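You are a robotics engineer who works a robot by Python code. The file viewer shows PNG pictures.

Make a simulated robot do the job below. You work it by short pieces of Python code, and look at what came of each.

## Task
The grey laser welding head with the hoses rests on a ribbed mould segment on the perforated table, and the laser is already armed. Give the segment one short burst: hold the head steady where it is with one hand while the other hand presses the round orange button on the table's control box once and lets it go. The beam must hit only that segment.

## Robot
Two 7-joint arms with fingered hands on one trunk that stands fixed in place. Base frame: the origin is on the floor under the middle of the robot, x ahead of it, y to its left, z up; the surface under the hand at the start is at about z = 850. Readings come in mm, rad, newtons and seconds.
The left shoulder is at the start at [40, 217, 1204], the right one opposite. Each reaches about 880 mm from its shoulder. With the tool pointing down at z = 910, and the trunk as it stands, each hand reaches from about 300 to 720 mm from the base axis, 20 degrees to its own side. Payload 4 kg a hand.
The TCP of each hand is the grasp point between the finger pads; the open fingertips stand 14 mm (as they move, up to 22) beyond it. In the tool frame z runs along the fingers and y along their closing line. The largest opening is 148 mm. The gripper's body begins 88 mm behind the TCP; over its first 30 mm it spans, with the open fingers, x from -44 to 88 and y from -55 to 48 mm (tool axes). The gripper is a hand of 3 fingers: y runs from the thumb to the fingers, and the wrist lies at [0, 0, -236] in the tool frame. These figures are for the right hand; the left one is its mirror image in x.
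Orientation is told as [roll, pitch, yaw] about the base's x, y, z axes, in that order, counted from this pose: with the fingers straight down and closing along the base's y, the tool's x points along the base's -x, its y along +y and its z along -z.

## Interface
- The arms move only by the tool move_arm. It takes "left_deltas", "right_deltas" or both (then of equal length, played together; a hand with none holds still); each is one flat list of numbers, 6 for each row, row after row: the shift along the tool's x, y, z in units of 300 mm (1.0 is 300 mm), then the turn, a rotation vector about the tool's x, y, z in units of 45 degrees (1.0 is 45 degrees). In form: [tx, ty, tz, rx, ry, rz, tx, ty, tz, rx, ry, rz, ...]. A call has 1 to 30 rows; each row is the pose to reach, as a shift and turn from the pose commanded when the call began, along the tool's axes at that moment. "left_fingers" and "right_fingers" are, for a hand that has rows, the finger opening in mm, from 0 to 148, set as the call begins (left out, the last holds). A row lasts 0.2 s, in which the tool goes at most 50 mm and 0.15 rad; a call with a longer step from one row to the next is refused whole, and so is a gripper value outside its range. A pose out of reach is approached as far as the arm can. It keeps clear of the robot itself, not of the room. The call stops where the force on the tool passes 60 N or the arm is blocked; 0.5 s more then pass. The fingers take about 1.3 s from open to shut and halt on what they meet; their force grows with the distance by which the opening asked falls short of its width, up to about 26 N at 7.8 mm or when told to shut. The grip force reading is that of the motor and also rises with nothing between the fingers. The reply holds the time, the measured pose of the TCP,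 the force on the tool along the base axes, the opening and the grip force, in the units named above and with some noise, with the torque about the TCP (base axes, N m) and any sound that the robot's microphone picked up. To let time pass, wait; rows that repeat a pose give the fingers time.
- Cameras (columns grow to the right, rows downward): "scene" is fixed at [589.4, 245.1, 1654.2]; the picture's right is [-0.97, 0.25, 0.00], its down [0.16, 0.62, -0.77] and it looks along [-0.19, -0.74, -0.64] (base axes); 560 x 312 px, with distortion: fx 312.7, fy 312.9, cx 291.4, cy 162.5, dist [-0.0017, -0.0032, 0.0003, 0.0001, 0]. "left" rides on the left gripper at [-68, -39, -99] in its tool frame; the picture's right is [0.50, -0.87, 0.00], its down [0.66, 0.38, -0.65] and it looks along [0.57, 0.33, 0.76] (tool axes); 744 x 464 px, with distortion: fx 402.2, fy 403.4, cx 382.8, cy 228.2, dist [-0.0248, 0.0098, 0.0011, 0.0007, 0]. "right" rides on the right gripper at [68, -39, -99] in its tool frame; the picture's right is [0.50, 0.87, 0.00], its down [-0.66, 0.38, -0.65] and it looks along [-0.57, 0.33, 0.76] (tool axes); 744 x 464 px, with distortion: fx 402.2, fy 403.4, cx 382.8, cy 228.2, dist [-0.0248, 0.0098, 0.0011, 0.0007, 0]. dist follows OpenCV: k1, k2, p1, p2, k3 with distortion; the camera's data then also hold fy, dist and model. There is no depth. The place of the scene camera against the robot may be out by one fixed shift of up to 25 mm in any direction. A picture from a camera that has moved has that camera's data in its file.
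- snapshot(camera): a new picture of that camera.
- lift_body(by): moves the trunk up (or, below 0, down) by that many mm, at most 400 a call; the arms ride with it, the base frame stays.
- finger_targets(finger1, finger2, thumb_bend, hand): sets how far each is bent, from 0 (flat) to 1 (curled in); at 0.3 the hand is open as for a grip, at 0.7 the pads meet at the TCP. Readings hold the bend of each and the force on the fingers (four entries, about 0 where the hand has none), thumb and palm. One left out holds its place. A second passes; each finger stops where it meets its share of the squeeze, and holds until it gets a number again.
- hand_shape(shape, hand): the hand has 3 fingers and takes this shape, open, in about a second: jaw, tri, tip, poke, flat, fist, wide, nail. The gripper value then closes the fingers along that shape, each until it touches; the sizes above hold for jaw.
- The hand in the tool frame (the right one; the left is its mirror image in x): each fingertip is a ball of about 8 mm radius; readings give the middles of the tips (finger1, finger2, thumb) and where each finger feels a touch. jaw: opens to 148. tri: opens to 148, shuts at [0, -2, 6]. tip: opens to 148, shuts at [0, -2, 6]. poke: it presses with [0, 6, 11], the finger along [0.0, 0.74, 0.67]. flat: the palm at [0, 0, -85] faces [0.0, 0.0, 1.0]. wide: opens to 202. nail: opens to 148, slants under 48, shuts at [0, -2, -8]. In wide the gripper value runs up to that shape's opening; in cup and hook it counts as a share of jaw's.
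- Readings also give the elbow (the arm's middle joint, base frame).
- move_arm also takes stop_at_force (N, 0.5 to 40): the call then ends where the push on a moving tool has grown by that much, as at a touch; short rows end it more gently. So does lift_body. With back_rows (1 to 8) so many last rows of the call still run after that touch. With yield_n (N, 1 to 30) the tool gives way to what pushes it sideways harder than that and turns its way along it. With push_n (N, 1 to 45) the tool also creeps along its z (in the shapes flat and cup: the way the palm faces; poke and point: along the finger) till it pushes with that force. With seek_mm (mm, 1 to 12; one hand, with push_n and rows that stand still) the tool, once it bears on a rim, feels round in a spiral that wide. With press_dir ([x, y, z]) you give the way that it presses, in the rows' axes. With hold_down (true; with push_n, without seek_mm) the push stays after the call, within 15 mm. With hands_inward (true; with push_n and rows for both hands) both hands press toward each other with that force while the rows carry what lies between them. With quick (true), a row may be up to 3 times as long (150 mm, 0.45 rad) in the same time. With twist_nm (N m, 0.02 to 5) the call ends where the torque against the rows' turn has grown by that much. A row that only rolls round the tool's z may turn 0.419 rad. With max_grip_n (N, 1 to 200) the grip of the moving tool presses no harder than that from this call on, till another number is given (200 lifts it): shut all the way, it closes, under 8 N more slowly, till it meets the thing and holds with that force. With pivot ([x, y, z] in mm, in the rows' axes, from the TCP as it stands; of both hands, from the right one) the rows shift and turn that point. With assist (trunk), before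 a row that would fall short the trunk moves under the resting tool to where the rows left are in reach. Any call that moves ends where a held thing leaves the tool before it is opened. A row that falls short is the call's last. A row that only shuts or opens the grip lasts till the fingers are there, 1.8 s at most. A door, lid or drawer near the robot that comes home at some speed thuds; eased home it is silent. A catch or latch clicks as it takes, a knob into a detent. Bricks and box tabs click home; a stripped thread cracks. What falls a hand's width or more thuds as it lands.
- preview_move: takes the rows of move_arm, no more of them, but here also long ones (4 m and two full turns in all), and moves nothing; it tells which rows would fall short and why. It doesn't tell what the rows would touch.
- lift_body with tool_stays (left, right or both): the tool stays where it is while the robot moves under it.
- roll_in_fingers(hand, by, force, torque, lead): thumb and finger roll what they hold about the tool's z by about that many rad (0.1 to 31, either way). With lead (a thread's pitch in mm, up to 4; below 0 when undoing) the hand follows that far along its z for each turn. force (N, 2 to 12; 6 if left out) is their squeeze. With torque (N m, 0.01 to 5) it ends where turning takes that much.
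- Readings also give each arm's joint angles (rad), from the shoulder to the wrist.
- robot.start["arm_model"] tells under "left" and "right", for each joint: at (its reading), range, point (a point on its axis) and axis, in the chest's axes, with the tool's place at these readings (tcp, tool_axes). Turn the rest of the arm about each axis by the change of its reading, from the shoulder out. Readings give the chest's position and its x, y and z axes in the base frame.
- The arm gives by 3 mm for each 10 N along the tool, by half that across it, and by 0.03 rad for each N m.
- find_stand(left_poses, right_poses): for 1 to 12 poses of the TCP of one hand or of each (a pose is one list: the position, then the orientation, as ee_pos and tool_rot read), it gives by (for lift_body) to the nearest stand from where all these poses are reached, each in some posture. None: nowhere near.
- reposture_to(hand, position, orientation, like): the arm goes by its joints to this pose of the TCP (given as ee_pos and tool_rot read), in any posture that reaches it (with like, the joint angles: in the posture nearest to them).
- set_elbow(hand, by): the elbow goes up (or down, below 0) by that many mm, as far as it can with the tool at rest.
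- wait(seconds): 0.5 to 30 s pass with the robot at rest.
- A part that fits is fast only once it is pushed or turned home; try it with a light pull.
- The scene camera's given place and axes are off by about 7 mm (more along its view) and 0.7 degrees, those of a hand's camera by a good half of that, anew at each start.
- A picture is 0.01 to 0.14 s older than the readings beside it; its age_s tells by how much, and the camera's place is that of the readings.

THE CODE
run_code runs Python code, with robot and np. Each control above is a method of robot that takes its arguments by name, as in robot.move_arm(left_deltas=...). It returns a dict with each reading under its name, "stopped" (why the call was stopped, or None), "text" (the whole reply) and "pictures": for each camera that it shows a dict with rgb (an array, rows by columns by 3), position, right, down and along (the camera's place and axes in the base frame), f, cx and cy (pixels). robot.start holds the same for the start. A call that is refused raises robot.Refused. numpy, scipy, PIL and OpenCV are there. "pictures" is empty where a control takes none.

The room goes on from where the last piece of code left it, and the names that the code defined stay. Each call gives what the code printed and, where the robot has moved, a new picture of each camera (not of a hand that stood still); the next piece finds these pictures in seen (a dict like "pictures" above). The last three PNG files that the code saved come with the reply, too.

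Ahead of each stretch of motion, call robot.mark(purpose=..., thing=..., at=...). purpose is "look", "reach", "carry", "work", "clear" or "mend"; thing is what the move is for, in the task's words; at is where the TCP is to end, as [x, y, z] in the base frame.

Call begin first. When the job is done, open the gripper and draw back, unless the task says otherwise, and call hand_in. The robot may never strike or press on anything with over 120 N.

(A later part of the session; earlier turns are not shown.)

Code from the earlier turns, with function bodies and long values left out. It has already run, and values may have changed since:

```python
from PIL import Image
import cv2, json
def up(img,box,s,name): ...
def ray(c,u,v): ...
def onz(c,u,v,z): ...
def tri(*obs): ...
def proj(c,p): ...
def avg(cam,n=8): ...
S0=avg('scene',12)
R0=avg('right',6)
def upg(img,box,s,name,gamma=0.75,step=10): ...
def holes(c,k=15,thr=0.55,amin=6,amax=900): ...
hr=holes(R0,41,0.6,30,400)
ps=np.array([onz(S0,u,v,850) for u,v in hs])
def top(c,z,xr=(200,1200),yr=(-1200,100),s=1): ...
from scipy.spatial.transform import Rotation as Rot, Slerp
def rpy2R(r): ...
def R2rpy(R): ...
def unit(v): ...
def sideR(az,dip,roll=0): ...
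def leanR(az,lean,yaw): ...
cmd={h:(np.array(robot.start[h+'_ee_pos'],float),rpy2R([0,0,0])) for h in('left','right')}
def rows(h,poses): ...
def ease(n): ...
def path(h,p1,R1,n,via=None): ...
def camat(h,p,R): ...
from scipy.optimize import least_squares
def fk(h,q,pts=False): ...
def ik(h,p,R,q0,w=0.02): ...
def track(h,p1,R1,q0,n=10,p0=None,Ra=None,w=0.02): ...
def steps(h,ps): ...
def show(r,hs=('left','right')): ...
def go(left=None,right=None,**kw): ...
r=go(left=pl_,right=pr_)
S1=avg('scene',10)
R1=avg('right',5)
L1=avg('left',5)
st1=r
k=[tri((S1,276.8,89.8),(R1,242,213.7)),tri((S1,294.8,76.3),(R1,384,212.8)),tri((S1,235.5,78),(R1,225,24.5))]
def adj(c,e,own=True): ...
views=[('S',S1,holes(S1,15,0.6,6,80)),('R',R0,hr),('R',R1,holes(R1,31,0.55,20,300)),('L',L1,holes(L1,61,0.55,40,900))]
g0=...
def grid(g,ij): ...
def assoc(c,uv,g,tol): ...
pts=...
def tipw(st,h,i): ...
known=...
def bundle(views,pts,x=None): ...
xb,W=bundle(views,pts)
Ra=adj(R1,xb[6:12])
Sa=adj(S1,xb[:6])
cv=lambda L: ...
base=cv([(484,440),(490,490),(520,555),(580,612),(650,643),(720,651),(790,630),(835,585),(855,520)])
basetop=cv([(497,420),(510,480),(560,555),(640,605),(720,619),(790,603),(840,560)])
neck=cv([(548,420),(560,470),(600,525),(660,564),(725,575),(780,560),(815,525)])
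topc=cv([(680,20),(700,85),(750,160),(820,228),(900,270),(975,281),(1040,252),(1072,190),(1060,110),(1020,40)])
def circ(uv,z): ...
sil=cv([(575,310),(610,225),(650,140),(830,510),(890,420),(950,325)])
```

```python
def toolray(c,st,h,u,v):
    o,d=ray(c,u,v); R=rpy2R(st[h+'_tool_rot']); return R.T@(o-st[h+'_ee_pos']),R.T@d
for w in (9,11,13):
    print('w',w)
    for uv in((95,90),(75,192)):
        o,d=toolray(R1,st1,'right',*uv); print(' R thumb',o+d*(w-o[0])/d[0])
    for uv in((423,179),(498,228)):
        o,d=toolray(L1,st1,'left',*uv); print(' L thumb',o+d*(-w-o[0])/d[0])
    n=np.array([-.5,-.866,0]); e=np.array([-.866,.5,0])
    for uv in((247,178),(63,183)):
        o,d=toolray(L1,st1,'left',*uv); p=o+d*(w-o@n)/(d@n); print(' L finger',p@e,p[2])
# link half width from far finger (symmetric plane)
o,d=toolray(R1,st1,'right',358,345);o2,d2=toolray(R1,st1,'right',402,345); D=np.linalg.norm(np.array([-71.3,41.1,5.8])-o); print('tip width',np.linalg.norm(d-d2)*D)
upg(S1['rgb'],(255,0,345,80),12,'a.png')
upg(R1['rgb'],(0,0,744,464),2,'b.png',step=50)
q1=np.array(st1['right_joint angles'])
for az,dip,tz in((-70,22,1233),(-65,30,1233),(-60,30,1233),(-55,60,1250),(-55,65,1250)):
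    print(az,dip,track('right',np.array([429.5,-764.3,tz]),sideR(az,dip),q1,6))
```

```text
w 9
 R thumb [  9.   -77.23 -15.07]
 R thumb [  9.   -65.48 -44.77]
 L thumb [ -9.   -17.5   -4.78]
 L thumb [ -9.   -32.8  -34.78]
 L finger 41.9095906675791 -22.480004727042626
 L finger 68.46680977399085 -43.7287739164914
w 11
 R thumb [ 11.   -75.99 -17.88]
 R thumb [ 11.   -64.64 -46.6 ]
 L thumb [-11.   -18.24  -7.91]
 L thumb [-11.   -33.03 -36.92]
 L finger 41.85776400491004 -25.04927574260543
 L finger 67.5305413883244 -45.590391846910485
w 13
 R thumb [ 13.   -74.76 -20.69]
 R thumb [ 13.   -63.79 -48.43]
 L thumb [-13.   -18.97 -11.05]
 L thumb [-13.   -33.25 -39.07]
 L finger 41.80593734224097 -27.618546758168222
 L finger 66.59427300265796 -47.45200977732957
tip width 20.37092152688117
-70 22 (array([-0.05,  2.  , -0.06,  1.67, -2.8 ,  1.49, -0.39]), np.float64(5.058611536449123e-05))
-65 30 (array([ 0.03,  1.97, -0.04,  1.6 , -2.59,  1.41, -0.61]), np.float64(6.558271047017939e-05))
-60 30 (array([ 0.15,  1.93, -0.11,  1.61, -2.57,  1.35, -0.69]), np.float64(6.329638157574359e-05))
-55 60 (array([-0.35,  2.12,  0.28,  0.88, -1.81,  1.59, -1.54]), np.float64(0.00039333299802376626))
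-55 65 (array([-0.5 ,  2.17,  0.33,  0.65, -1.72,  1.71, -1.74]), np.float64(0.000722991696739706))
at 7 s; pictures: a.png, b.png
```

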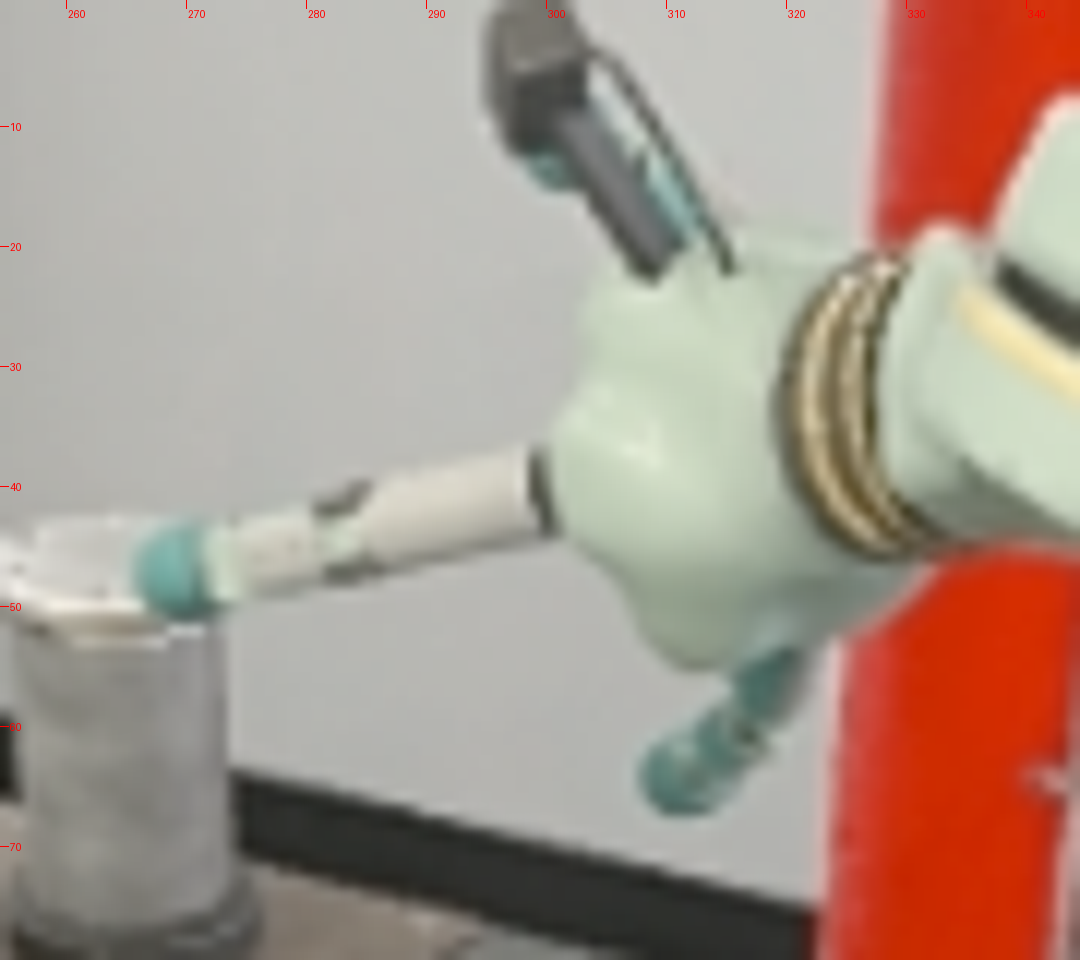

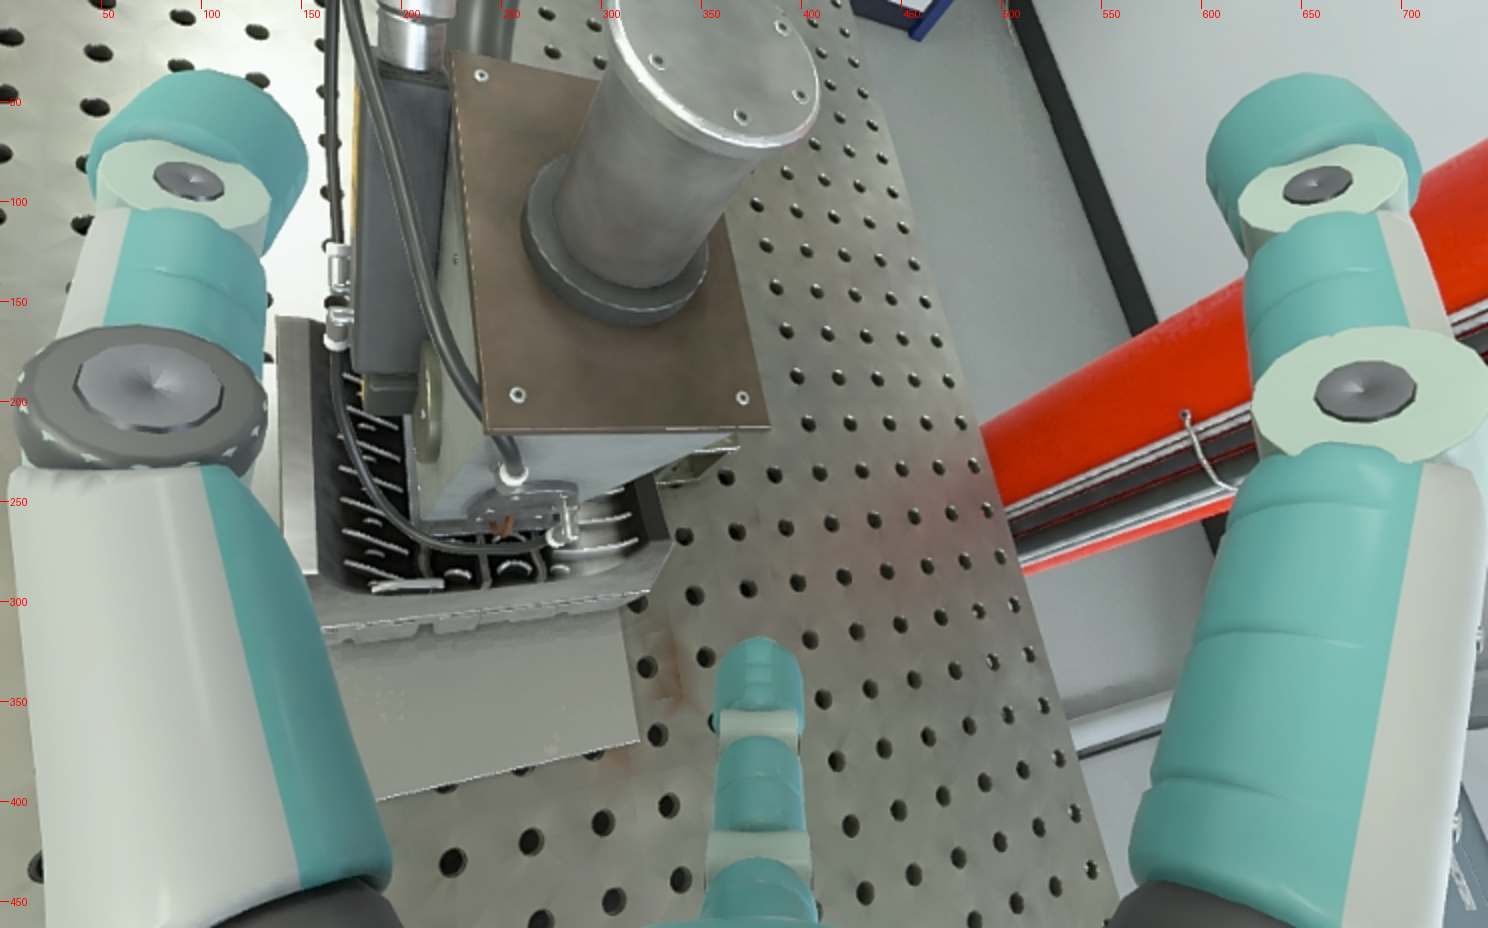

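```python
def rebase(r,hs=('left','right')):
    for h in hs: cmd[h]=(np.array(r[h+'_ee_pos'],float),rpy2R(r[h+'_tool_rot']))
HA=np.array([429.5,-764.3,1233.]); RG=sideR(-66,26)
G=HA-RG@np.array([0,-23,8.]); pre=G+RG@np.array([0,5,-65.])
print(G,pre)
rebase(st1)
pv=robot.preview_move(right_deltas=rows('right',path('right',pre,RG,6)+[(G,RG)])); print(pv['text'])
if 'every row' in pv['text']:
    robot.mark(purpose='reach',thing='laser welding head',at=[float(x) for x in G])
    r=robot.finger_targets(finger1=0.51,finger2=0.51,thumb_bend=0.3,hand='right'); show(r,['right'])
    rebase(r)
    r=go(right=path('right',pre,RG,6)); show(r); st2=r
```

```text
[ 405.56 -767.09 1236.51] [ 377.23 -715.75 1265.  ]
every row is in reach
right fingertips at the last pose, as now bent (base frame): [[384.0, -817.0, 1298.0], [359.0, -761.0, 1171.0], [484.0, -738.0, 1235.0]]
stopped None clock 8.7 chest [3.5, -2.9, 1202.8]
  right ee_pos [360.9, -623.5, 1340.6]
  right tool_rot [-0.003, 1.185, 1.912]
  right ft_force [0.0, 0.2, -0.4]
  right ft_torque [0.01, -0.02, 0.01]
  right grip_width 99.7
  right gripper_force 0.1
  right bend [0.48, 0.48, 0.32]
  right finger forces [0.0, 0.1, 0.0, 0.0, 0.0, 0.0]
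  right fingertips [[42.4, 24.1, 7.4], [-41.5, 24.9, 7.6], [0.5, -81.7, 6.5]]
  right joint angles [0.232, 2.32, -0.047, 2.072, -2.587, 1.819, -0.436]
stopped None clock 10.7 chest [4.1, -3.2, 1203.0]
  left ee_pos [547.3, -138.2, 1010.4]
  left tool_rot [-0.424, -0.105, 0.723]
  left ft_force [0.2, -0.4, 0.2]
  left ft_torque [-0.01, 0.02, 0.0]
  left grip_width 0.2
  left gripper_force 0.1
  left bend [0.78, 0.78, 0.89]
  left finger forces [0.0, 0.1, 0.0, 0.0, 0.0, 0.0]
  left fingertips [[-16.3, 10.8, -32.2], [16.4, 10.2, -32.1], [0.4, 0.0, 6.2]]
  left joint angles [1.627, 0.028, -1.571, 1.504, -2.309, 1.539, 0.202]
  right ee_pos [379.8, -715.9, 1264.5]
  right tool_rot [0.006, 1.121, 1.996]
  right ft_force [1.2, -0.1, 0.7]
  right ft_torque [0.0, 0.01, 0.0]
  right grip_width 98.9
  right gripper_force 0.0
  right bend [0.51, 0.51, 0.31]
  right finger forces [0.0, 0.0, 0.0, 0.1, 0.0, 0.0]
  right fingertips [[37.4, 22.6, 5.9], [-37.4, 21.9, 6.1], [0.3, -86.1, 4.6]]
  right joint angles [0.346, 2.07, -0.272, 1.909, -2.681, 1.578, -0.529]
at 11 s; pictures: scene, right
```

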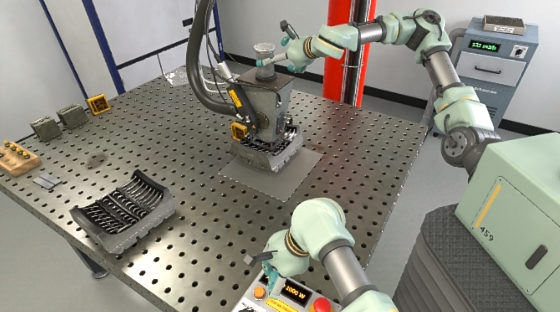

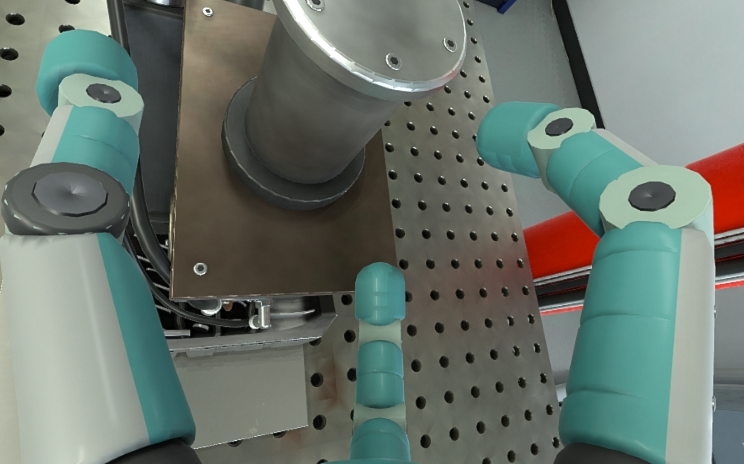

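```python
R2=avg('right',5)
def blob(c,u,v,r=5):
    g=cv2.cvtColor(c['rgb'],cv2.COLOR_RGB2GRAY).astype(float); g=cv2.GaussianBlur(g,(0,0),1.0); u0,v0=int(round(u)),int(round(v))
    w=g[v0-2:v0+3,u0-2:u0+3]; w=np.maximum(0,np.percentile(w,60)-w); yy,xx=np.mgrid[-2:3,-2:3]
    return u0+(w*xx).sum()/w.sum(),v0+(w*yy).sum()/w.sum()
for n,a,b in(('s1',(258,196.5),(200,269)),('s2',(240,37),(208,12)),('f1',(370.5,57.2),(393.5,61.5)),('f2',(399.5,47),(449,44.5)),('f3',(328.3,30),(316,4))):
    pts[n]=[('R',R1)+blob(R1,*a),('R',R2)+blob(R2,*b)]; print(n,pts[n][0][2:],pts[n][1][2:])
pts['c1']=pts['c1'][:2]+[('R',R2,170,297)]
views=views[:4]+[('R',R2,holes(R2,31,0.55,20,300))]
xb,W=bundle(views,pts,xb)
Rb=adj(R2,xb[6:12]); im=cv2.resize(R2['rgb'],None,fx=2,fy=2,interpolation=cv2.INTER_CUBIC)
t=np.linspace(0,2*np.pi,60)
for z,rad in((1178.5,38),(1190,37),(1190,29),(1277,35),(1285,34)):
    for u,v in proj(Rb,np.c_[429.5+rad*np.cos(t),-764.3+rad*np.sin(t),np.full(60,z)]): cv2.circle(im,(int(2*u+.5),int(2*v+.5)),1,(255,0,0),-1)
Image.fromarray(im).save('a.png')
n=np.array([.5,-.866,0]); e=np.array([.866,.5,0])
for uv in((558,127),(651,196)):
    o,d=toolray(R2,st2,'right',*uv); p=o+d*(9-o@n)/(d@n); print('finger joint',p@e,p[2])
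```

```text
s1 (np.float64(259.0551096731975), np.float64(196.41036935486028)) (np.float64(200.20465519845192), np.float64(267.96128699713313))
s2 (np.float64(241.00570815997852), np.float64(36.09570330437584)) (np.float64(207.66052839966824), np.float64(10.90161973093528))
f1 (np.float64(370.892781448426), np.float64(57.34961721844761)) (np.float64(394.19707176846407), np.float64(61.019866940832934))
f2 (np.float64(400.23025089392524), np.float64(46.88560944792604)) (np.float64(449.9449841543513), np.float64(43.27994332666699))
f3 (np.float64(328.8591038580205), np.float64(29.593957104540586)) (np.float64(316.2637441643824), np.float64(2.7010290076976435))
[143, 92, 110, 47, 83] 0.29292042950628305
S [-8.36 10.77  3.66] [0.23 0.1  0.2 ] R [ 0.57  0.2  -5.35] [-0.67  0.33  0.01] L [-2.72  1.79 -1.01] [-0.16  0.06  0.25] grid [ 601.52 -387.91  849.28] 44.85757804930077
c1 [ 412.88 -663.96 1177.98]
c2 [ 331.49 -744.36 1179.39]
c3 [ 531.38 -784.43 1179.07]
btn [ 579.77 -148.97  908.65]
disp [ 577.07 -183.05  900.38]
lab [ 572.3  -122.61  900.01]
wl [ 617.85 -150.43  899.46]
s1 [ 412.82 -680.54 1182.4 ]
s2 [ 514.43 -783.22 1182.  ]
f1 [ 409.11 -742.65 1288.81]
f2 [ 401.75 -766.87 1290.62]
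f3 [ 437.38 -738.6  1285.77]
finger joint 55.00668797763599 -9.948392554831273
finger joint 60.984978654975905 -42.14976131363695
at 11 s; pictures: a.png
```

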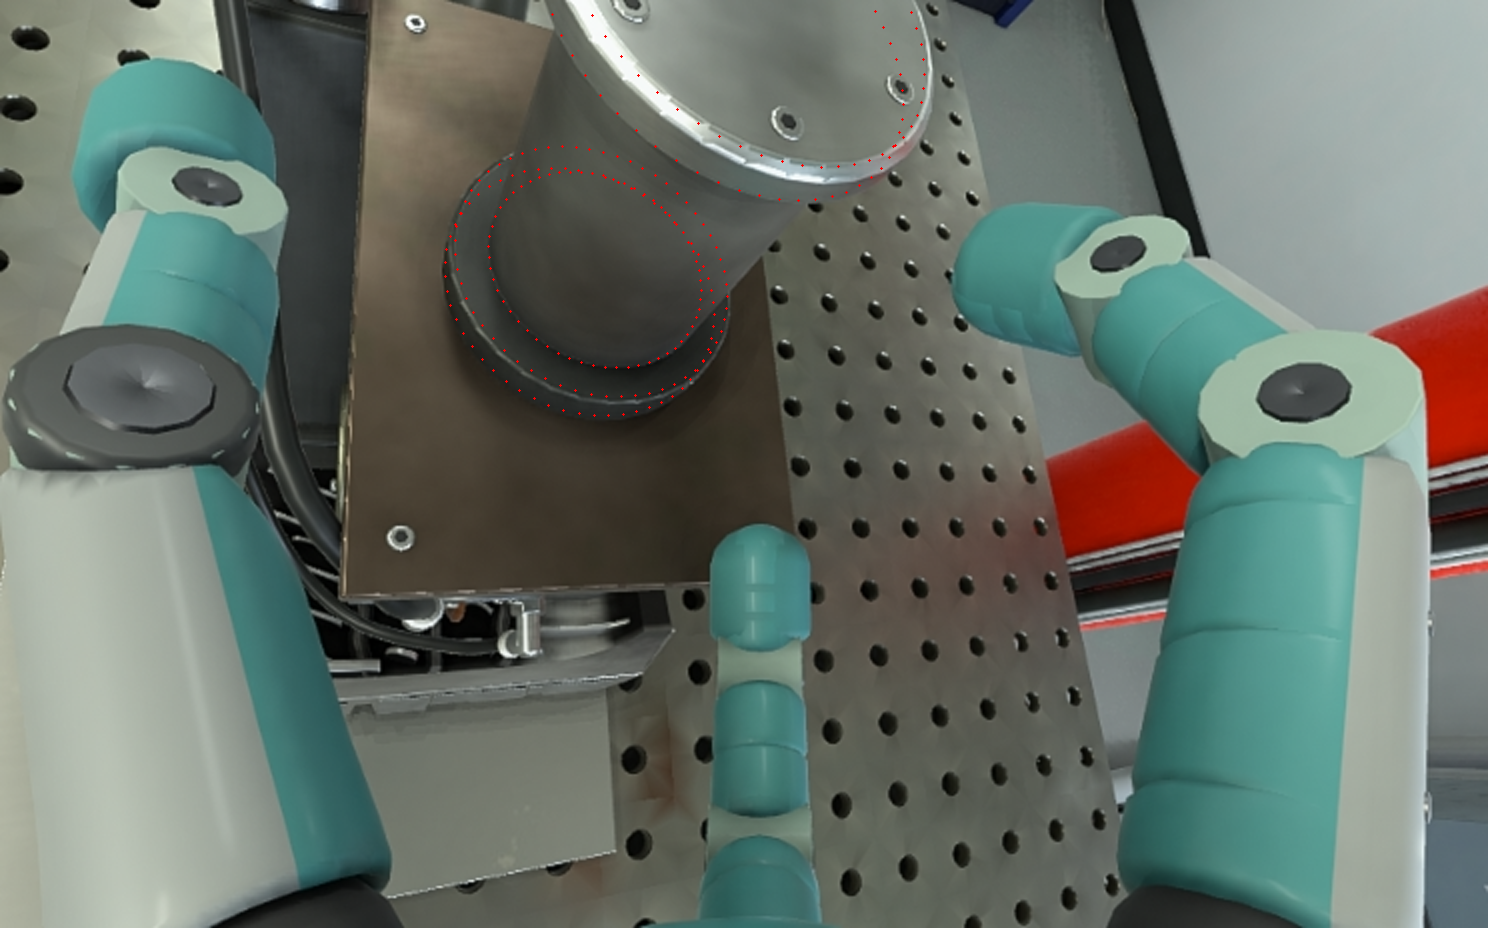

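```python
HA=np.array([429.3,-764.3,1235.5]); G=HA-RG@np.array([0,-22.5,3.]); print(G)
rebase(st2)
robot.mark(purpose='reach',thing='laser welding head',at=[float(x) for x in G])
r=go(right=path('right',G,RG,6,via=G+RG@np.array([0,6,-22.])),stop_at_force=5); show(r,['right']); st3=r
```

```text
[ 407.65 -770.99 1236.82]
stopped None clock 14.1 chest [4.4, -3.7, 1202.8]
  right ee_pos [405.9, -770.2, 1237.7]
  right tool_rot [-0.002, 1.11, 1.984]
  right ft_force [0.9, 0.0, -0.7]
  right ft_torque [0.01, 0.01, -0.02]
  right grip_width 98.9
  right gripper_force 0.0
  right bend [0.51, 0.51, 0.31]
  right finger forces [0.0, 0.0, 0.0, 0.0, 0.0, 0.0]
  right fingertips [[37.4, 22.6, 5.9], [-37.4, 21.9, 6.1], [0.3, -86.1, 4.6]]
  right joint angles [0.23, 1.988, -0.246, 1.705, -2.669, 1.412, -0.536]
at 14 s; pictures: scene, right
```

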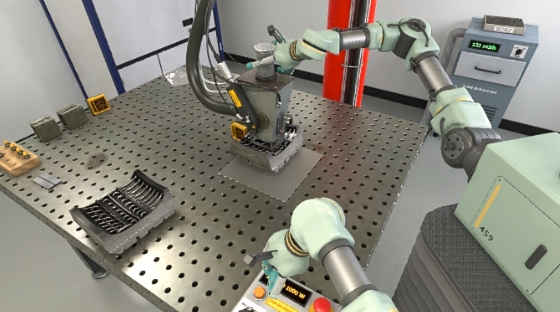

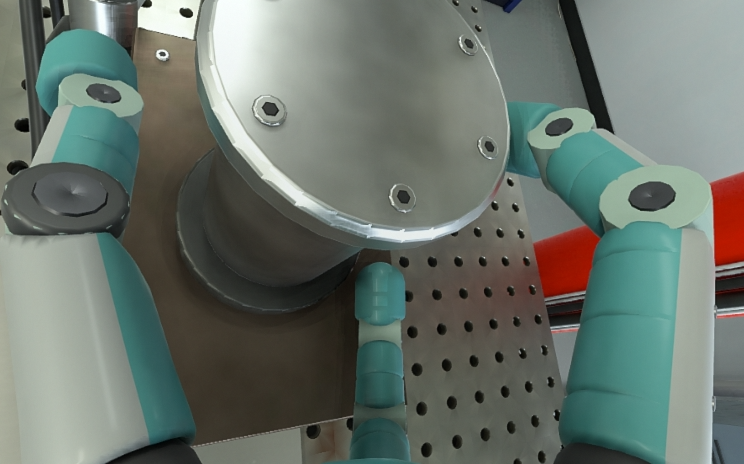

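```python
R3=avg('right',4); S3=avg('scene',8); Rc3=adj(R3,xb[6:12])
for n,a,b,c in(('f1',(370.5,57.3),(393.7,61.2),(402,198)),('f2',(399.8,47),(450,43.7),(488,147)),('f3',(328.4,29.8),(316,3),(269.5,110))):
    print(n,tri((adj(R1,xb[6:12]),)+a,(Rb,)+b,(Rc3,)+c))
sc=np.array([onz(Rc3,u,v,1288)[:2] for u,v in((402,198),(488,147),(269.5,110),(468,44))])
s=least_squares(lambda x:np.linalg.norm(sc-x[:2],axis=1)-x[2],np.r_[sc.mean(0),28]); print(s.x)
Rt=rpy2R(st3['right_tool_rot']); ax=Rt.T@(np.r_[s.x[:2],1236]-st3['right_ee_pos']); print('axis in tool',ax)
if abs(ax[1]+22)<5 and abs(ax[2]-3)<7:
    robot.mark(purpose='work',thing='laser welding head (hold steady)',at=[float(x) for x in G])
    r=robot.finger_targets(finger1=0.72,finger2=0.72,thumb_bend=0.65,hand='right'); print(r['text']); st4=r
```

```text
f1 (array([ 409.41, -742.88, 1288.41]), [0.2, 0.2, 0.0])
f2 (array([ 402.1 , -770.09, 1288.24]), [0.2, 0.2, 0.1])
f3 (array([ 436.81, -736.63, 1287.34]), [0.2, 0.3, 0.1])
[ 429.22 -763.25   28.18]
axis in tool [ -0.19 -24.14   3.49]
clock: 15.5
left_ee_pos: [548.5, -137.9, 1010.7]
left_tool_rot: [-0.422, -0.106, 0.725]
left_ft_force: [-0.2, 0.5, -0.2]
left_mean force: [-0.23, 0.13, 0.17]
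left_ft_torque: [-0.01, -0.01, 0.0]
left_grip_width: 0.2
left_gripper_force: 0.1
left_shape: poke
left_bend: [0.78, 0.78, 0.89]
left_finger forces: [0.0, 0.0, 0.1, 0.1, 0.0, 0.0]
left_fingertips: [[-16.3, 10.8, -32.2], [16.4, 10.2, -32.1], [0.4, 0.0, 6.2]]
left_joint angles: [1.628, 0.03, -1.571, 1.511, -2.313, 1.541, 0.208]
left_elbow: [404.0, 196.7, 1222.6]
right_ee_pos: [409.9, -770.7, 1237.6]
right_tool_rot: [-0.03, 1.112, 1.964]
right_ft_force: [8.1, 1.5, -0.4]
right_mean force: [4.57, 1.0, 0.04]
right_ft_torque: [0.21, -0.38, -0.17]
right_grip_width: 55.8
right_gripper_force: 21.8
right_shape: fingers
right_bend: [0.59, 0.58, 0.57]
right_finger forces: [9.7, 7.7, 0.1, 0.0, 25.4, 0.0]
right_fingertips: [[19.7, 17.8, 9.3], [-21.5, 17.2, 10.1], [0.9, -49.8, 11.9]]
right_touch: [[37.1, 18.7, -17.6], [-20.9, 13.3, 10.9], [0.0, -45.8, 5.0]]
right_joint angles: [0.234, 1.983, -0.244, 1.707, -2.674, 1.41, -0.524]
right_elbow: [36.0, -551.7, 1347.6]
trunk travel left (down, up): [-375.0, 131.0]
chest position: [6.1, -4.1, 1202.2]
chest axes: [[1.0, 0.0003, -0.0057], [-0.0002, 1.0, 0.0025], [0.0057, -0.0025, 1.0]]
at 16 s; pictures: scene, right
```

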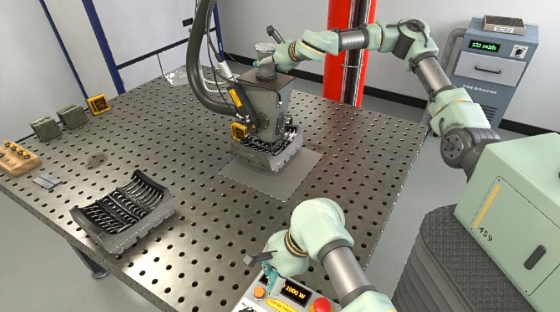

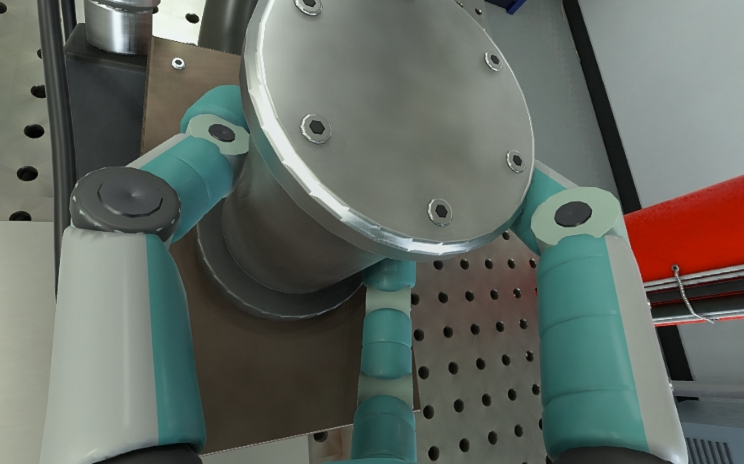

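```python
R4=avg('right',4); S4=avg('scene',8); Rc4=adj(R4,xb[6:12])
for a,b in zip(((402,198),(488,147),(269.5,110),(468,44)),((440,212),(516,161),(316.5,129),(494,61))):
    print(onz(Rc3,*a,1288),onz(Rc4,*b,1288))
print('plate screw',onz(Rc3,162.5,55,1181),onz(Rc4,178.5,63,1181))
def shift(A,Bm,box):
    a=cv2.cvtColor(A['rgb'],cv2.COLOR_RGB2GRAY).astype('f4'); b=cv2.cvtColor(Bm['rgb'],cv2.COLOR_RGB2GRAY).astype('f4')
    x0,y0,x1,y1=box; M=np.array([[1,0,x0],[0,1,y0]],'f4')
    _,M=cv2.findTransformECC(a[y0:y1,x0:x1].copy(),b,M,cv2.MOTION_TRANSLATION,(3,100,1e-6),None,1); return M[:,2]-[x0,y0]
boxes=dict(torch=(226,86,246,110),foot=(250,112,282,146),yellow=(228,119,248,141),seg=(240,150,300,174),table=(150,120,200,160))
for k,b in boxes.items(): print(k,shift(S1,S3,b),shift(S1,S4,b))
a=np.hstack([S3['rgb'][30:180,205:325],S4['rgb'][30:180,205:325]]); Image.fromarray(a).resize((1440,900),Image.BICUBIC).save('a.png')
```

```text
[ 409.37 -743.16 1288.  ] [ 404.71 -747.44 1288.  ]
[ 402.04 -770.46 1288.  ] [ 397.66 -773.91 1288.  ]
[ 436.66 -736.1  1288.  ] [ 431.86 -740.62 1288.  ]
[ 421.89 -790.49 1288.  ] [ 417.17 -793.5  1288.  ]
plate screw [ 514.69 -783.85 1181.  ] [ 513.01 -786.89 1181.  ]
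torch [0. 0.] [ 0.32 -0.51]
foot [-0.02 -0.  ] [-0.16  0.08]
yellow [-0.    0.01] [ 0.06 -0.05]
seg [-0.01  0.  ] [0.12 0.06]
table [-0. -0.] [ 0.   -0.01]
at 16 s; pictures: a.png
```

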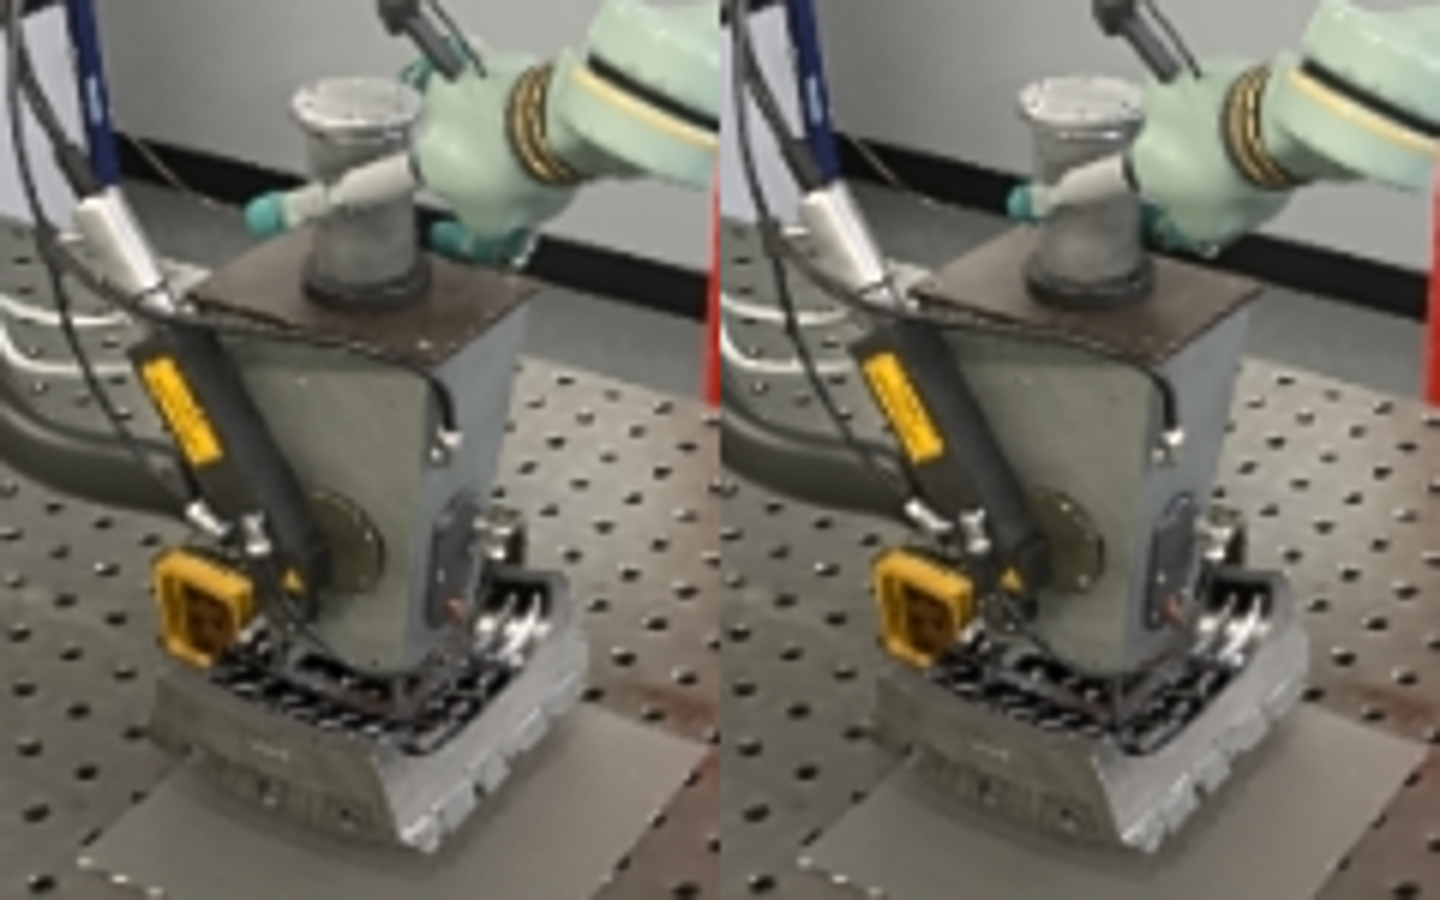

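```python
La=adj(L1,xb[12:18]); R0a=adj(R0,xb[6:12])
print('watts top',tri((La,166,116),(R0a,550.2,255)), 'watts tail',tri((La,111,66),(R0a,550.5,268)))
print('process tip',tri((La,270,23),(R0a,506.5,264.5)))
print('estop',tri((La,190,342),(R0a,612,204)))
kn={'watts':onz(La,151,92,903),'process':onz(R0a,497,259,903)}; print(kn)
zt=tri((La,166,116),(R0a,550.2,255))[0][2]
Bt=np.array([579.8,-149.3,908.5])
def handpts(R,tipc):
    p=tipc-R@np.array([.4,0,6.2]); out=[]
    def chain(js,e):
        js=np.array(js,float)
        for a,b in zip(js[:-1],js[1:]):
            for s in np.linspace(0,1,6): r_,z_=a+(b-a)*s; out.append(p+R@np.array([e[0]*r_,e[1]*r_,z_]))
    for e in((.866,.5),(-.866,.5)): chain([(19,-32),(42,-22),(68,-44),(37,-100)],e)
    chain([(17.5,-5),(33,-35),(37,-100)],(0,-1))
    return np.array(out)
for lean,az,yaw in((25,-35,40),(25,-35,20),(25,-35,0),(18,-35,40),(18,-35,20),(20,-50,20),(25,-35,-20)):
    R=leanR(az,lean,yaw); hp=handpts(R,Bt+[0,0,3]); res={}
    for k_,c in kn.items():
        dr=np.maximum(0,np.linalg.norm(hp[:,:2]-c[:2],axis=1)-20); dz=np.maximum(0,hp[:,2]-zt); res[k_]=round(float(np.hypot(dr,dz).min()-11),1)
    print(lean,az,yaw,res,'lowest',round(hp[:,2].min()-11,1),track('left',Bt,R,np.array(st4['left_joint angles']),4))
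```

```text
watts top (array([558.31, -60.23, 925.7 ]), [0.7, 0.7]) watts tail (array([576.66, -41.63, 927.59]), [0.7, 0.7])
process tip (array([ 601.81, -103.54,  928.53]), [0.4, 0.4])
estop (array([447.49, -66.98, 934.57]), [0.7, 0.7])
{'watts': array([566.42, -51.16, 903.  ]), 'process': array([ 617.74, -100.96,  903.  ])}
25 -35 40 {'watts': 14.5, 'process': 3.1} lowest 913.6 (array([ 1.43, -0.05, -1.63,  1.25, -2.37,  1.36,  0.13]), np.float64(3.329010774655449e-05))
25 -35 20 {'watts': 33.6, 'process': 2.2} lowest 910.1 (array([ 1.47, -0.06, -1.69,  1.25, -2.31,  1.31, -0.18]), np.float64(5.564564734726569e-05))
25 -35 0 {'watts': 46.2, 'process': 8.2} lowest 908.5 (array([ 1.5 , -0.06, -1.75,  1.25, -2.25,  1.26, -0.49]), np.float64(8.26311095477256e-05))
18 -35 40 {'watts': 20.2, 'process': 2.8} lowest 916.4 (array([ 1.46, -0.13, -1.64,  1.08, -2.25,  1.44, -0.03]), np.float64(7.725066304163002e-05))
18 -35 20 {'watts': 38.1, 'process': 2.9} lowest 915.6 (array([ 1.49, -0.13, -1.68,  1.08, -2.19,  1.4 , -0.36]), np.float64(0.00010358450901784258))
20 -50 20 {'watts': 34.8, 'process': -1.1} lowest 916.0 (array([ 1.45, -0.08, -1.63,  1.11, -2.15,  1.35, -0.38]), np.float64(0.00010555599638525963))
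25 -35 -20 {'watts': 25.8, 'process': 16.7} lowest 909.1 (array([ 1.53, -0.07, -1.8 ,  1.25, -2.19,  1.21, -0.81]), np.float64(0.00011280229144855639))
at 16 s; pictures: none, as the robot has not moved
```

```python
zt=928.5; Rn=rpy2R(st4['left_tool_rot']); out=[]
for lean in (15,20,25,30,35):
  for az in (-50,-35,-20,-5,10,25):
    for yaw in range(-40,111,10):
        R=leanR(az,lean,yaw); hp=handpts(R,Bt+[0,0,3]); cl=[]
        for c in kn.values():
            dr=np.maximum(0,np.linalg.norm(hp[:,:2]-c[:2],axis=1)-20); dz=np.maximum(0,hp[:,2]-zt); cl.append(np.hypot(dr,dz).min()-11)
        wr=Bt+R@[0,0,-242]; reach=np.linalg.norm(wr-[40,217,1204])
        ang=np.degrees(Rot.from_matrix(Rn.T@R).magnitude()); fd=np.degrees(np.arccos(-(R@unit([0,.74,.67]))[2]))
        if reach<605 and min(cl)>13 and hp[:,2].min()-11>908: out.append((round(ang),lean,az,yaw,round(cl[0]),round(cl[1]),round(hp[:,2].min()-11),round(reach),round(fd)))
for o in sorted(out)[:25]: print(o)
```

```text
(14, 25, -5, 50, 19, 14, 910, 570, 30)
(19, 20, 10, 50, 27, 15, 913, 600, 37)
(19, 25, 10, 40, 33, 15, 908, 588, 40)
(20, 25, 10, 50, 27, 18, 909, 588, 36)
(21, 20, -5, 60, 17, 18, 915, 585, 31)
(21, 25, -5, 60, 15, 19, 912, 570, 27)
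(22, 15, -20, 60, 13, 14, 916, 595, 33)
(23, 15, -5, 60, 18, 16, 915, 602, 35)
(23, 25, 10, 30, 39, 14, 909, 588, 44)
(24, 20, 10, 60, 23, 20, 914, 600, 34)
(24, 25, 10, 60, 23, 22, 909, 588, 32)
(30, 20, -5, 70, 15, 24, 917, 585, 29)
(30, 25, -5, 70, 14, 25, 914, 570, 24)
(30, 25, 10, 20, 47, 14, 910, 588, 48)
(31, 15, -5, 70, 17, 22, 916, 602, 34)
(32, 20, 10, 70, 22, 26, 915, 600, 32)
(32, 25, 10, 70, 22, 27, 911, 588, 28)
(39, 25, -5, 80, 17, 26, 916, 570, 23)
(39, 25, 10, 10, 54, 16, 911, 588, 53)
(39, 30, -5, 80, 16, 27, 913, 557, 18)
(40, 15, -20, 80, 15, 24, 916, 595, 33)
(40, 20, -5, 80, 18, 26, 917, 585, 28)
(40, 25, 10, 80, 25, 28, 913, 588, 25)
(40, 35, -5, 80, 16, 28, 910, 544, 13)
(41, 15, -5, 80, 19, 25, 916, 602, 33)
at 16 s; pictures: none, as the robot has not moved
```

```python
RL=leanR(5,22,60); tipo=np.array([.4,0,6.2])
tcp_for=lambda c:np.array(c)-RL@tipo
pp=tcp_for(Bt+[0,0,8+14]); rebase(st4)
n=7; pl_=path('left',pp,RL,n,via=pp+[0,0,45])
pr_=path('right',cmd['right'][0]+7.2*unit([.94,.34,0]),cmd['right'][1],n)
pv=robot.preview_move(left_deltas=rows('left',pl_+[(tcp_for(Bt),RL)])); print(pv['text'],steps('left',pl_))
if 'every row' in pv['text']:
    robot.mark(purpose='reach',thing='round orange button',at=[float(x) for x in pp])
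    r=go(left=pl_,right=pr_); print(r['text']); st5=r
    print('tip',tipw(r,'left',2))
```

```text
every row is in reach
left fingertips at the last pose, as now bent (base frame): [[564.0, -130.0, 943.0], [550.0, -158.0, 936.0], [579.0, -148.0, 907.0]] (np.float64(14.200877342980794), 0.06688665709408641)
clock: 17.9
left_ee_pos: [578.5, -148.2, 935.1]
left_tool_rot: [-0.321, -0.223, 1.082]
left_ft_force: [0.8, -0.5, 0.6]
left_ft_torque: [0.01, -0.02, 0.01]
left_grip_width: 0.2
left_gripper_force: 0.1
left_shape: poke
left_bend: [0.78, 0.78, 0.89]
left_finger forces: [0.0, 0.0, 0.0, 0.0, 0.0, 0.0]
left_fingertips: [[-16.3, 10.8, -32.2], [16.4, 10.2, -32.1], [0.4, 0.0, 6.2]]
left_joint angles: [1.56, -0.22, -1.731, 1.114, -2.396, 1.646, 0.377]
left_elbow: [390.8, 106.8, 1195.9]
right_ee_pos: [413.1, -768.4, 1237.5]
right_tool_rot: [-0.034, 1.112, 1.958]
right_ft_force: [-2.2, 0.0, 0.0]
right_ft_torque: [0.23, -0.43, -0.07]
right_grip_width: 56.5
right_gripper_force: 22.2
right_shape: fingers
right_bend: [0.58, 0.58, 0.57]
right_finger forces: [13.3, 9.9, 0.1, 0.0, 20.9, 0.1]
right_fingertips: [[20.4, 20.6, 10.0], [-21.4, 19.0, 10.3], [0.7, -46.7, 11.6]]
right_touch: [[36.8, 20.9, -18.8], [-20.0, 13.9, 11.7], [-0.3, -42.9, 7.8]]
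right_joint angles: [0.194, 1.984, -0.209, 1.7, -2.676, 1.417, -0.518]
right_elbow: [42.5, -555.5, 1349.7]
left joints allow a turn about the tool's z of: [3.491, -2.793]
right joints allow a turn about the tool's z of: [3.665, -3.316]
trunk travel left (down, up): [-375.0, 131.0]
chest position: [2.7, -5.2, 1202.9]
chest axes: [[1.0, -0.0003, -0.0035], [0.0003, 1.0, 0.0038], [0.0035, -0.0038, 1.0]]
tip [ 580.65 -148.31  929.27]
at 18 s; pictures: scene, left
```

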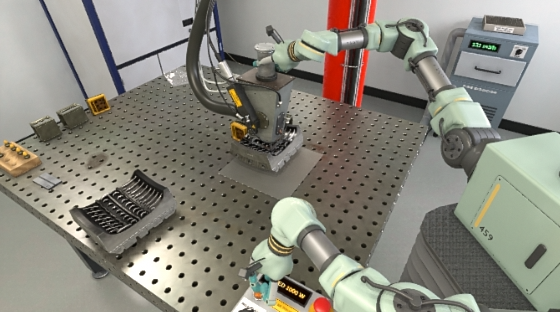

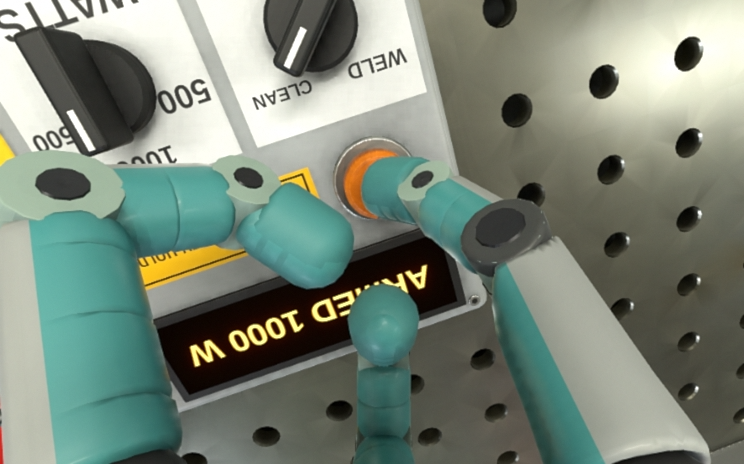

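```python
R5=avg('right',4); S5=avg('scene',8); L5=avg('left',4); Lb=adj(L5,xb[12:18])
for k,b in boxes.items(): print(k,shift(S1,S5,b))
im=cv2.resize(L5['rgb'],None,fx=3,fy=3,interpolation=cv2.INTER_CUBIC)
for z,rad in((908.5,12.5),(901,15.5)):
    for u,v in proj(Lb,np.c_[Bt[0]+rad*np.cos(t),Bt[1]+rad*np.sin(t),np.full(60,z)]): cv2.circle(im,(int(3*u+1),int(3*v+1)),2,(0,0,255),-1)
Image.fromarray(im[200:950,700:1600]).save('a.png'); Image.fromarray(R5['rgb']).save('b.png')
print('corner screw',tri((La,453.7,149.3),(Lb,476,300)),'label corner',tri((La,362.5,7.5),(Lb,427,93)))
```

```text
torch [ 0.2  -0.47]
foot [-0.28  0.12]
yellow [ 0.05 -0.04]
seg [0.09 0.06]
table [-0.  0.]
corner screw (array([ 550.41, -212.83,  907.76]), [0.2, 0.2]) label corner (array([ 612.33, -141.22,  938.2 ]), [0.6, 0.6])
at 18 s; pictures: a.png, b.png
```

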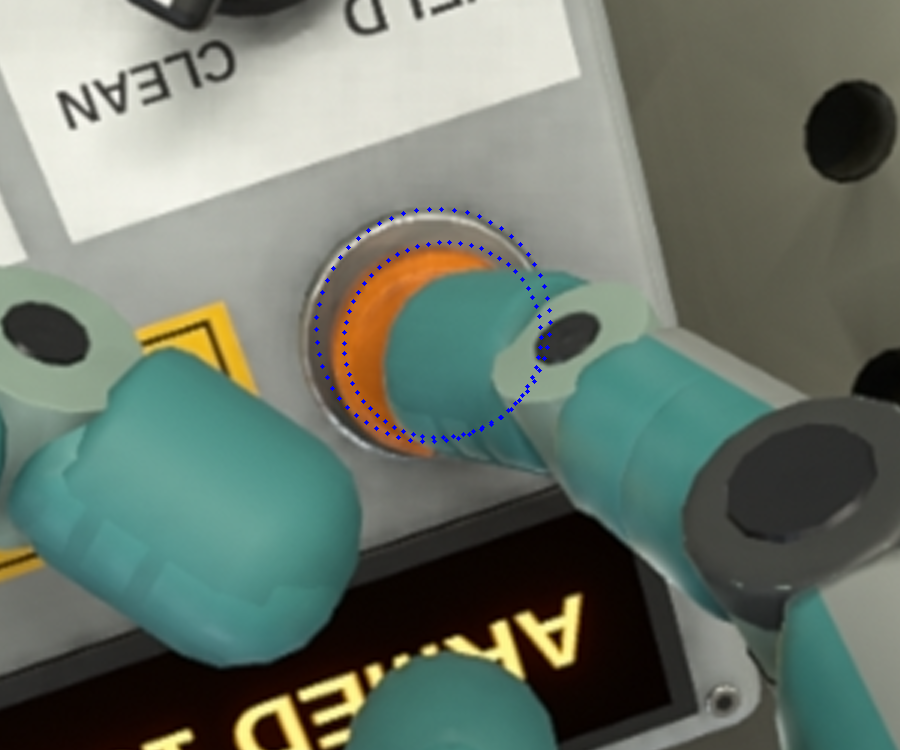

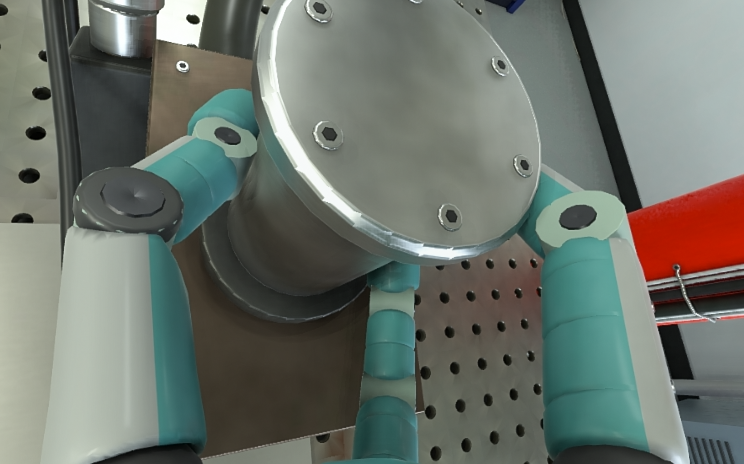

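```python
bz=np.array([((700+x-1)/3,(200+y-1)/3) for x,y in((305,325),(320,268),(365,225),(425,210),(490,230),(315,390),(350,435),(405,455))])
p=np.array([onz(Lb,u,v,902)[:2] for u,v in bz]); s=least_squares(lambda x:np.linalg.norm(p-x[:2],axis=1)-x[2],np.r_[Bt[:2],15]); print('bezel',s.x)
assert np.linalg.norm(s.x[:2]-Bt[:2])<4
rebase(st5,['left']); p0,Rp=cmd['left']; dxy=np.r_[(s.x[:2]+Bt[:2])/2-tipw(st5,'left',2)[:2],0]; print(dxy)
dz=[-3.5,-7,-10]+list(-10-2.3*np.arange(1,9))
down=[(p0+dxy*min(1,(i+1)/3)+[0,0,z],Rp) for i,z in enumerate(dz)]
back=[(p0+dxy+[0,0,z],Rp) for z in(3,22,34)]
robot.mark(purpose='work',thing='round orange button',at=[float(x) for x in tcp_for(Bt+[0,0,4])])
r=robot.move_arm(left_deltas=rows('left',down+back),stop_at_force=12,back_rows=3); print(r['text']); st6=r
```

```text
bezel [ 578.5  -148.52   16.24]
[-1.5 -0.6  0. ]
clock: 21.2
left_ee_pos: [574.8, -149.2, 986.6]
left_tool_rot: [-0.318, -0.221, 1.077]
left_ft_force: [0.6, 0.4, -0.4]
left_ft_torque: [0.04, 0.01, 0.03]
left_grip_width: 0.2
left_gripper_force: 0.0
left_shape: poke
left_bend: [0.78, 0.78, 0.91]
left_finger forces: [0.1, 0.0, 0.0, 0.0, 0.0, 0.0]
left_fingertips: [[-16.3, 10.8, -32.2], [16.4, 10.2, -32.1], [0.4, 0.0, 6.2]]
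left_joint angles: [1.663, -0.215, -1.705, 1.138, -2.335, 1.707, 0.339]
left_elbow: [388.5, 109.1, 1231.3]
right_ee_pos: [413.5, -768.3, 1237.2]
right_tool_rot: [-0.053, 1.111, 1.939]
right_ft_force: [1.0, 2.2, -0.1]
right_ft_torque: [0.16, -0.27, -0.1]
right_grip_width: 56.4
right_gripper_force: 21.4
right_shape: fingers
right_bend: [0.58, 0.58, 0.57]
right_finger forces: [11.6, 9.9, 0.1, 0.0, 20.9, 0.1]
right_fingertips: [[20.4, 20.6, 10.0], [-21.4, 19.7, 10.3], [0.7, -46.7, 11.6]]
right_touch: [[37.0, 20.8, -19.2], [-20.7, 15.5, 10.9], [0.5, -42.7, 8.0]]
right_joint angles: [0.199, 1.979, -0.211, 1.696, -2.676, 1.415, -0.515]
right_elbow: [41.5, -554.6, 1344.4]
left joints allow a turn about the tool's z of: [3.491, -2.967]
a touch in row 8; it went on from row 12
trunk travel left (down, up): [-374.0, 132.0]
chest position: [3.9, -3.6, 1202.8]
chest axes: [[1.0, 0.0, -0.0036], [0.0, 1.0, 0.0032], [0.0036, -0.0032, 1.0]]
heard: click
at 21 s; pictures: scene, left
```

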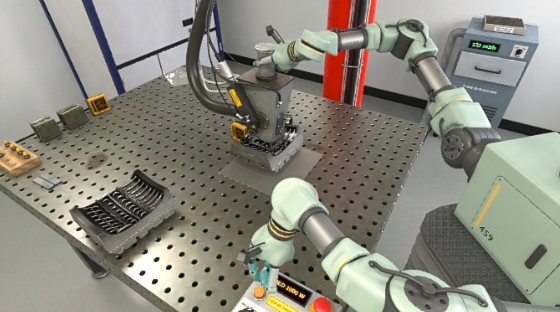

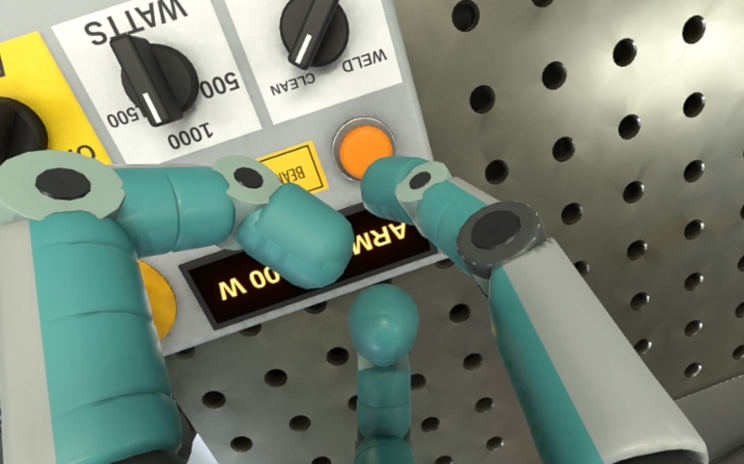

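```python
S6=avg('scene',8); R6=avg('right',4); L6=avg('left',4)
for k,b in boxes.items(): print(k,shift(S1,S6,b),shift(S5,S6,b))
a=np.hstack([S5['rgb'][30:180,205:325],S6['rgb'][30:180,205:325]]); Image.fromarray(a).resize((1440,900),Image.BICUBIC).save('a.png')
d=np.abs(S6['rgb'].astype(int)-S5['rgb']).max(2); Image.fromarray(np.clip(d*5,0,255).astype('u1')).resize((1120,624)).save('b.png')
Image.fromarray(np.vstack([R6['rgb'],L6['rgb']])).save('c.png')
print({k:list(v.keys()) for k,v in st6['pictures'].items()}, st6['stopped'], [k for k in st6 if not k.startswith(('left','right'))])
```

```text
torch [ 0.21 -0.48] [-0. -0.]
foot [-0.27  0.08] [ 0.03 -0.03]
yellow [ 0.04 -0.02] [0.02 0.01]
seg [0.08 0.04] [-0.03 -0.02]
table [ 0. -0.] [ 0.01 -0.  ]
{} None ['stopped', 'text', 'clock', 'a touch in row 8; it went on from row 12', 'trunk travel left (down, up)', 'chest position', 'chest axes', 'heard', 'pictures']
at 21 s; pictures: a.png, b.png, c.png
```

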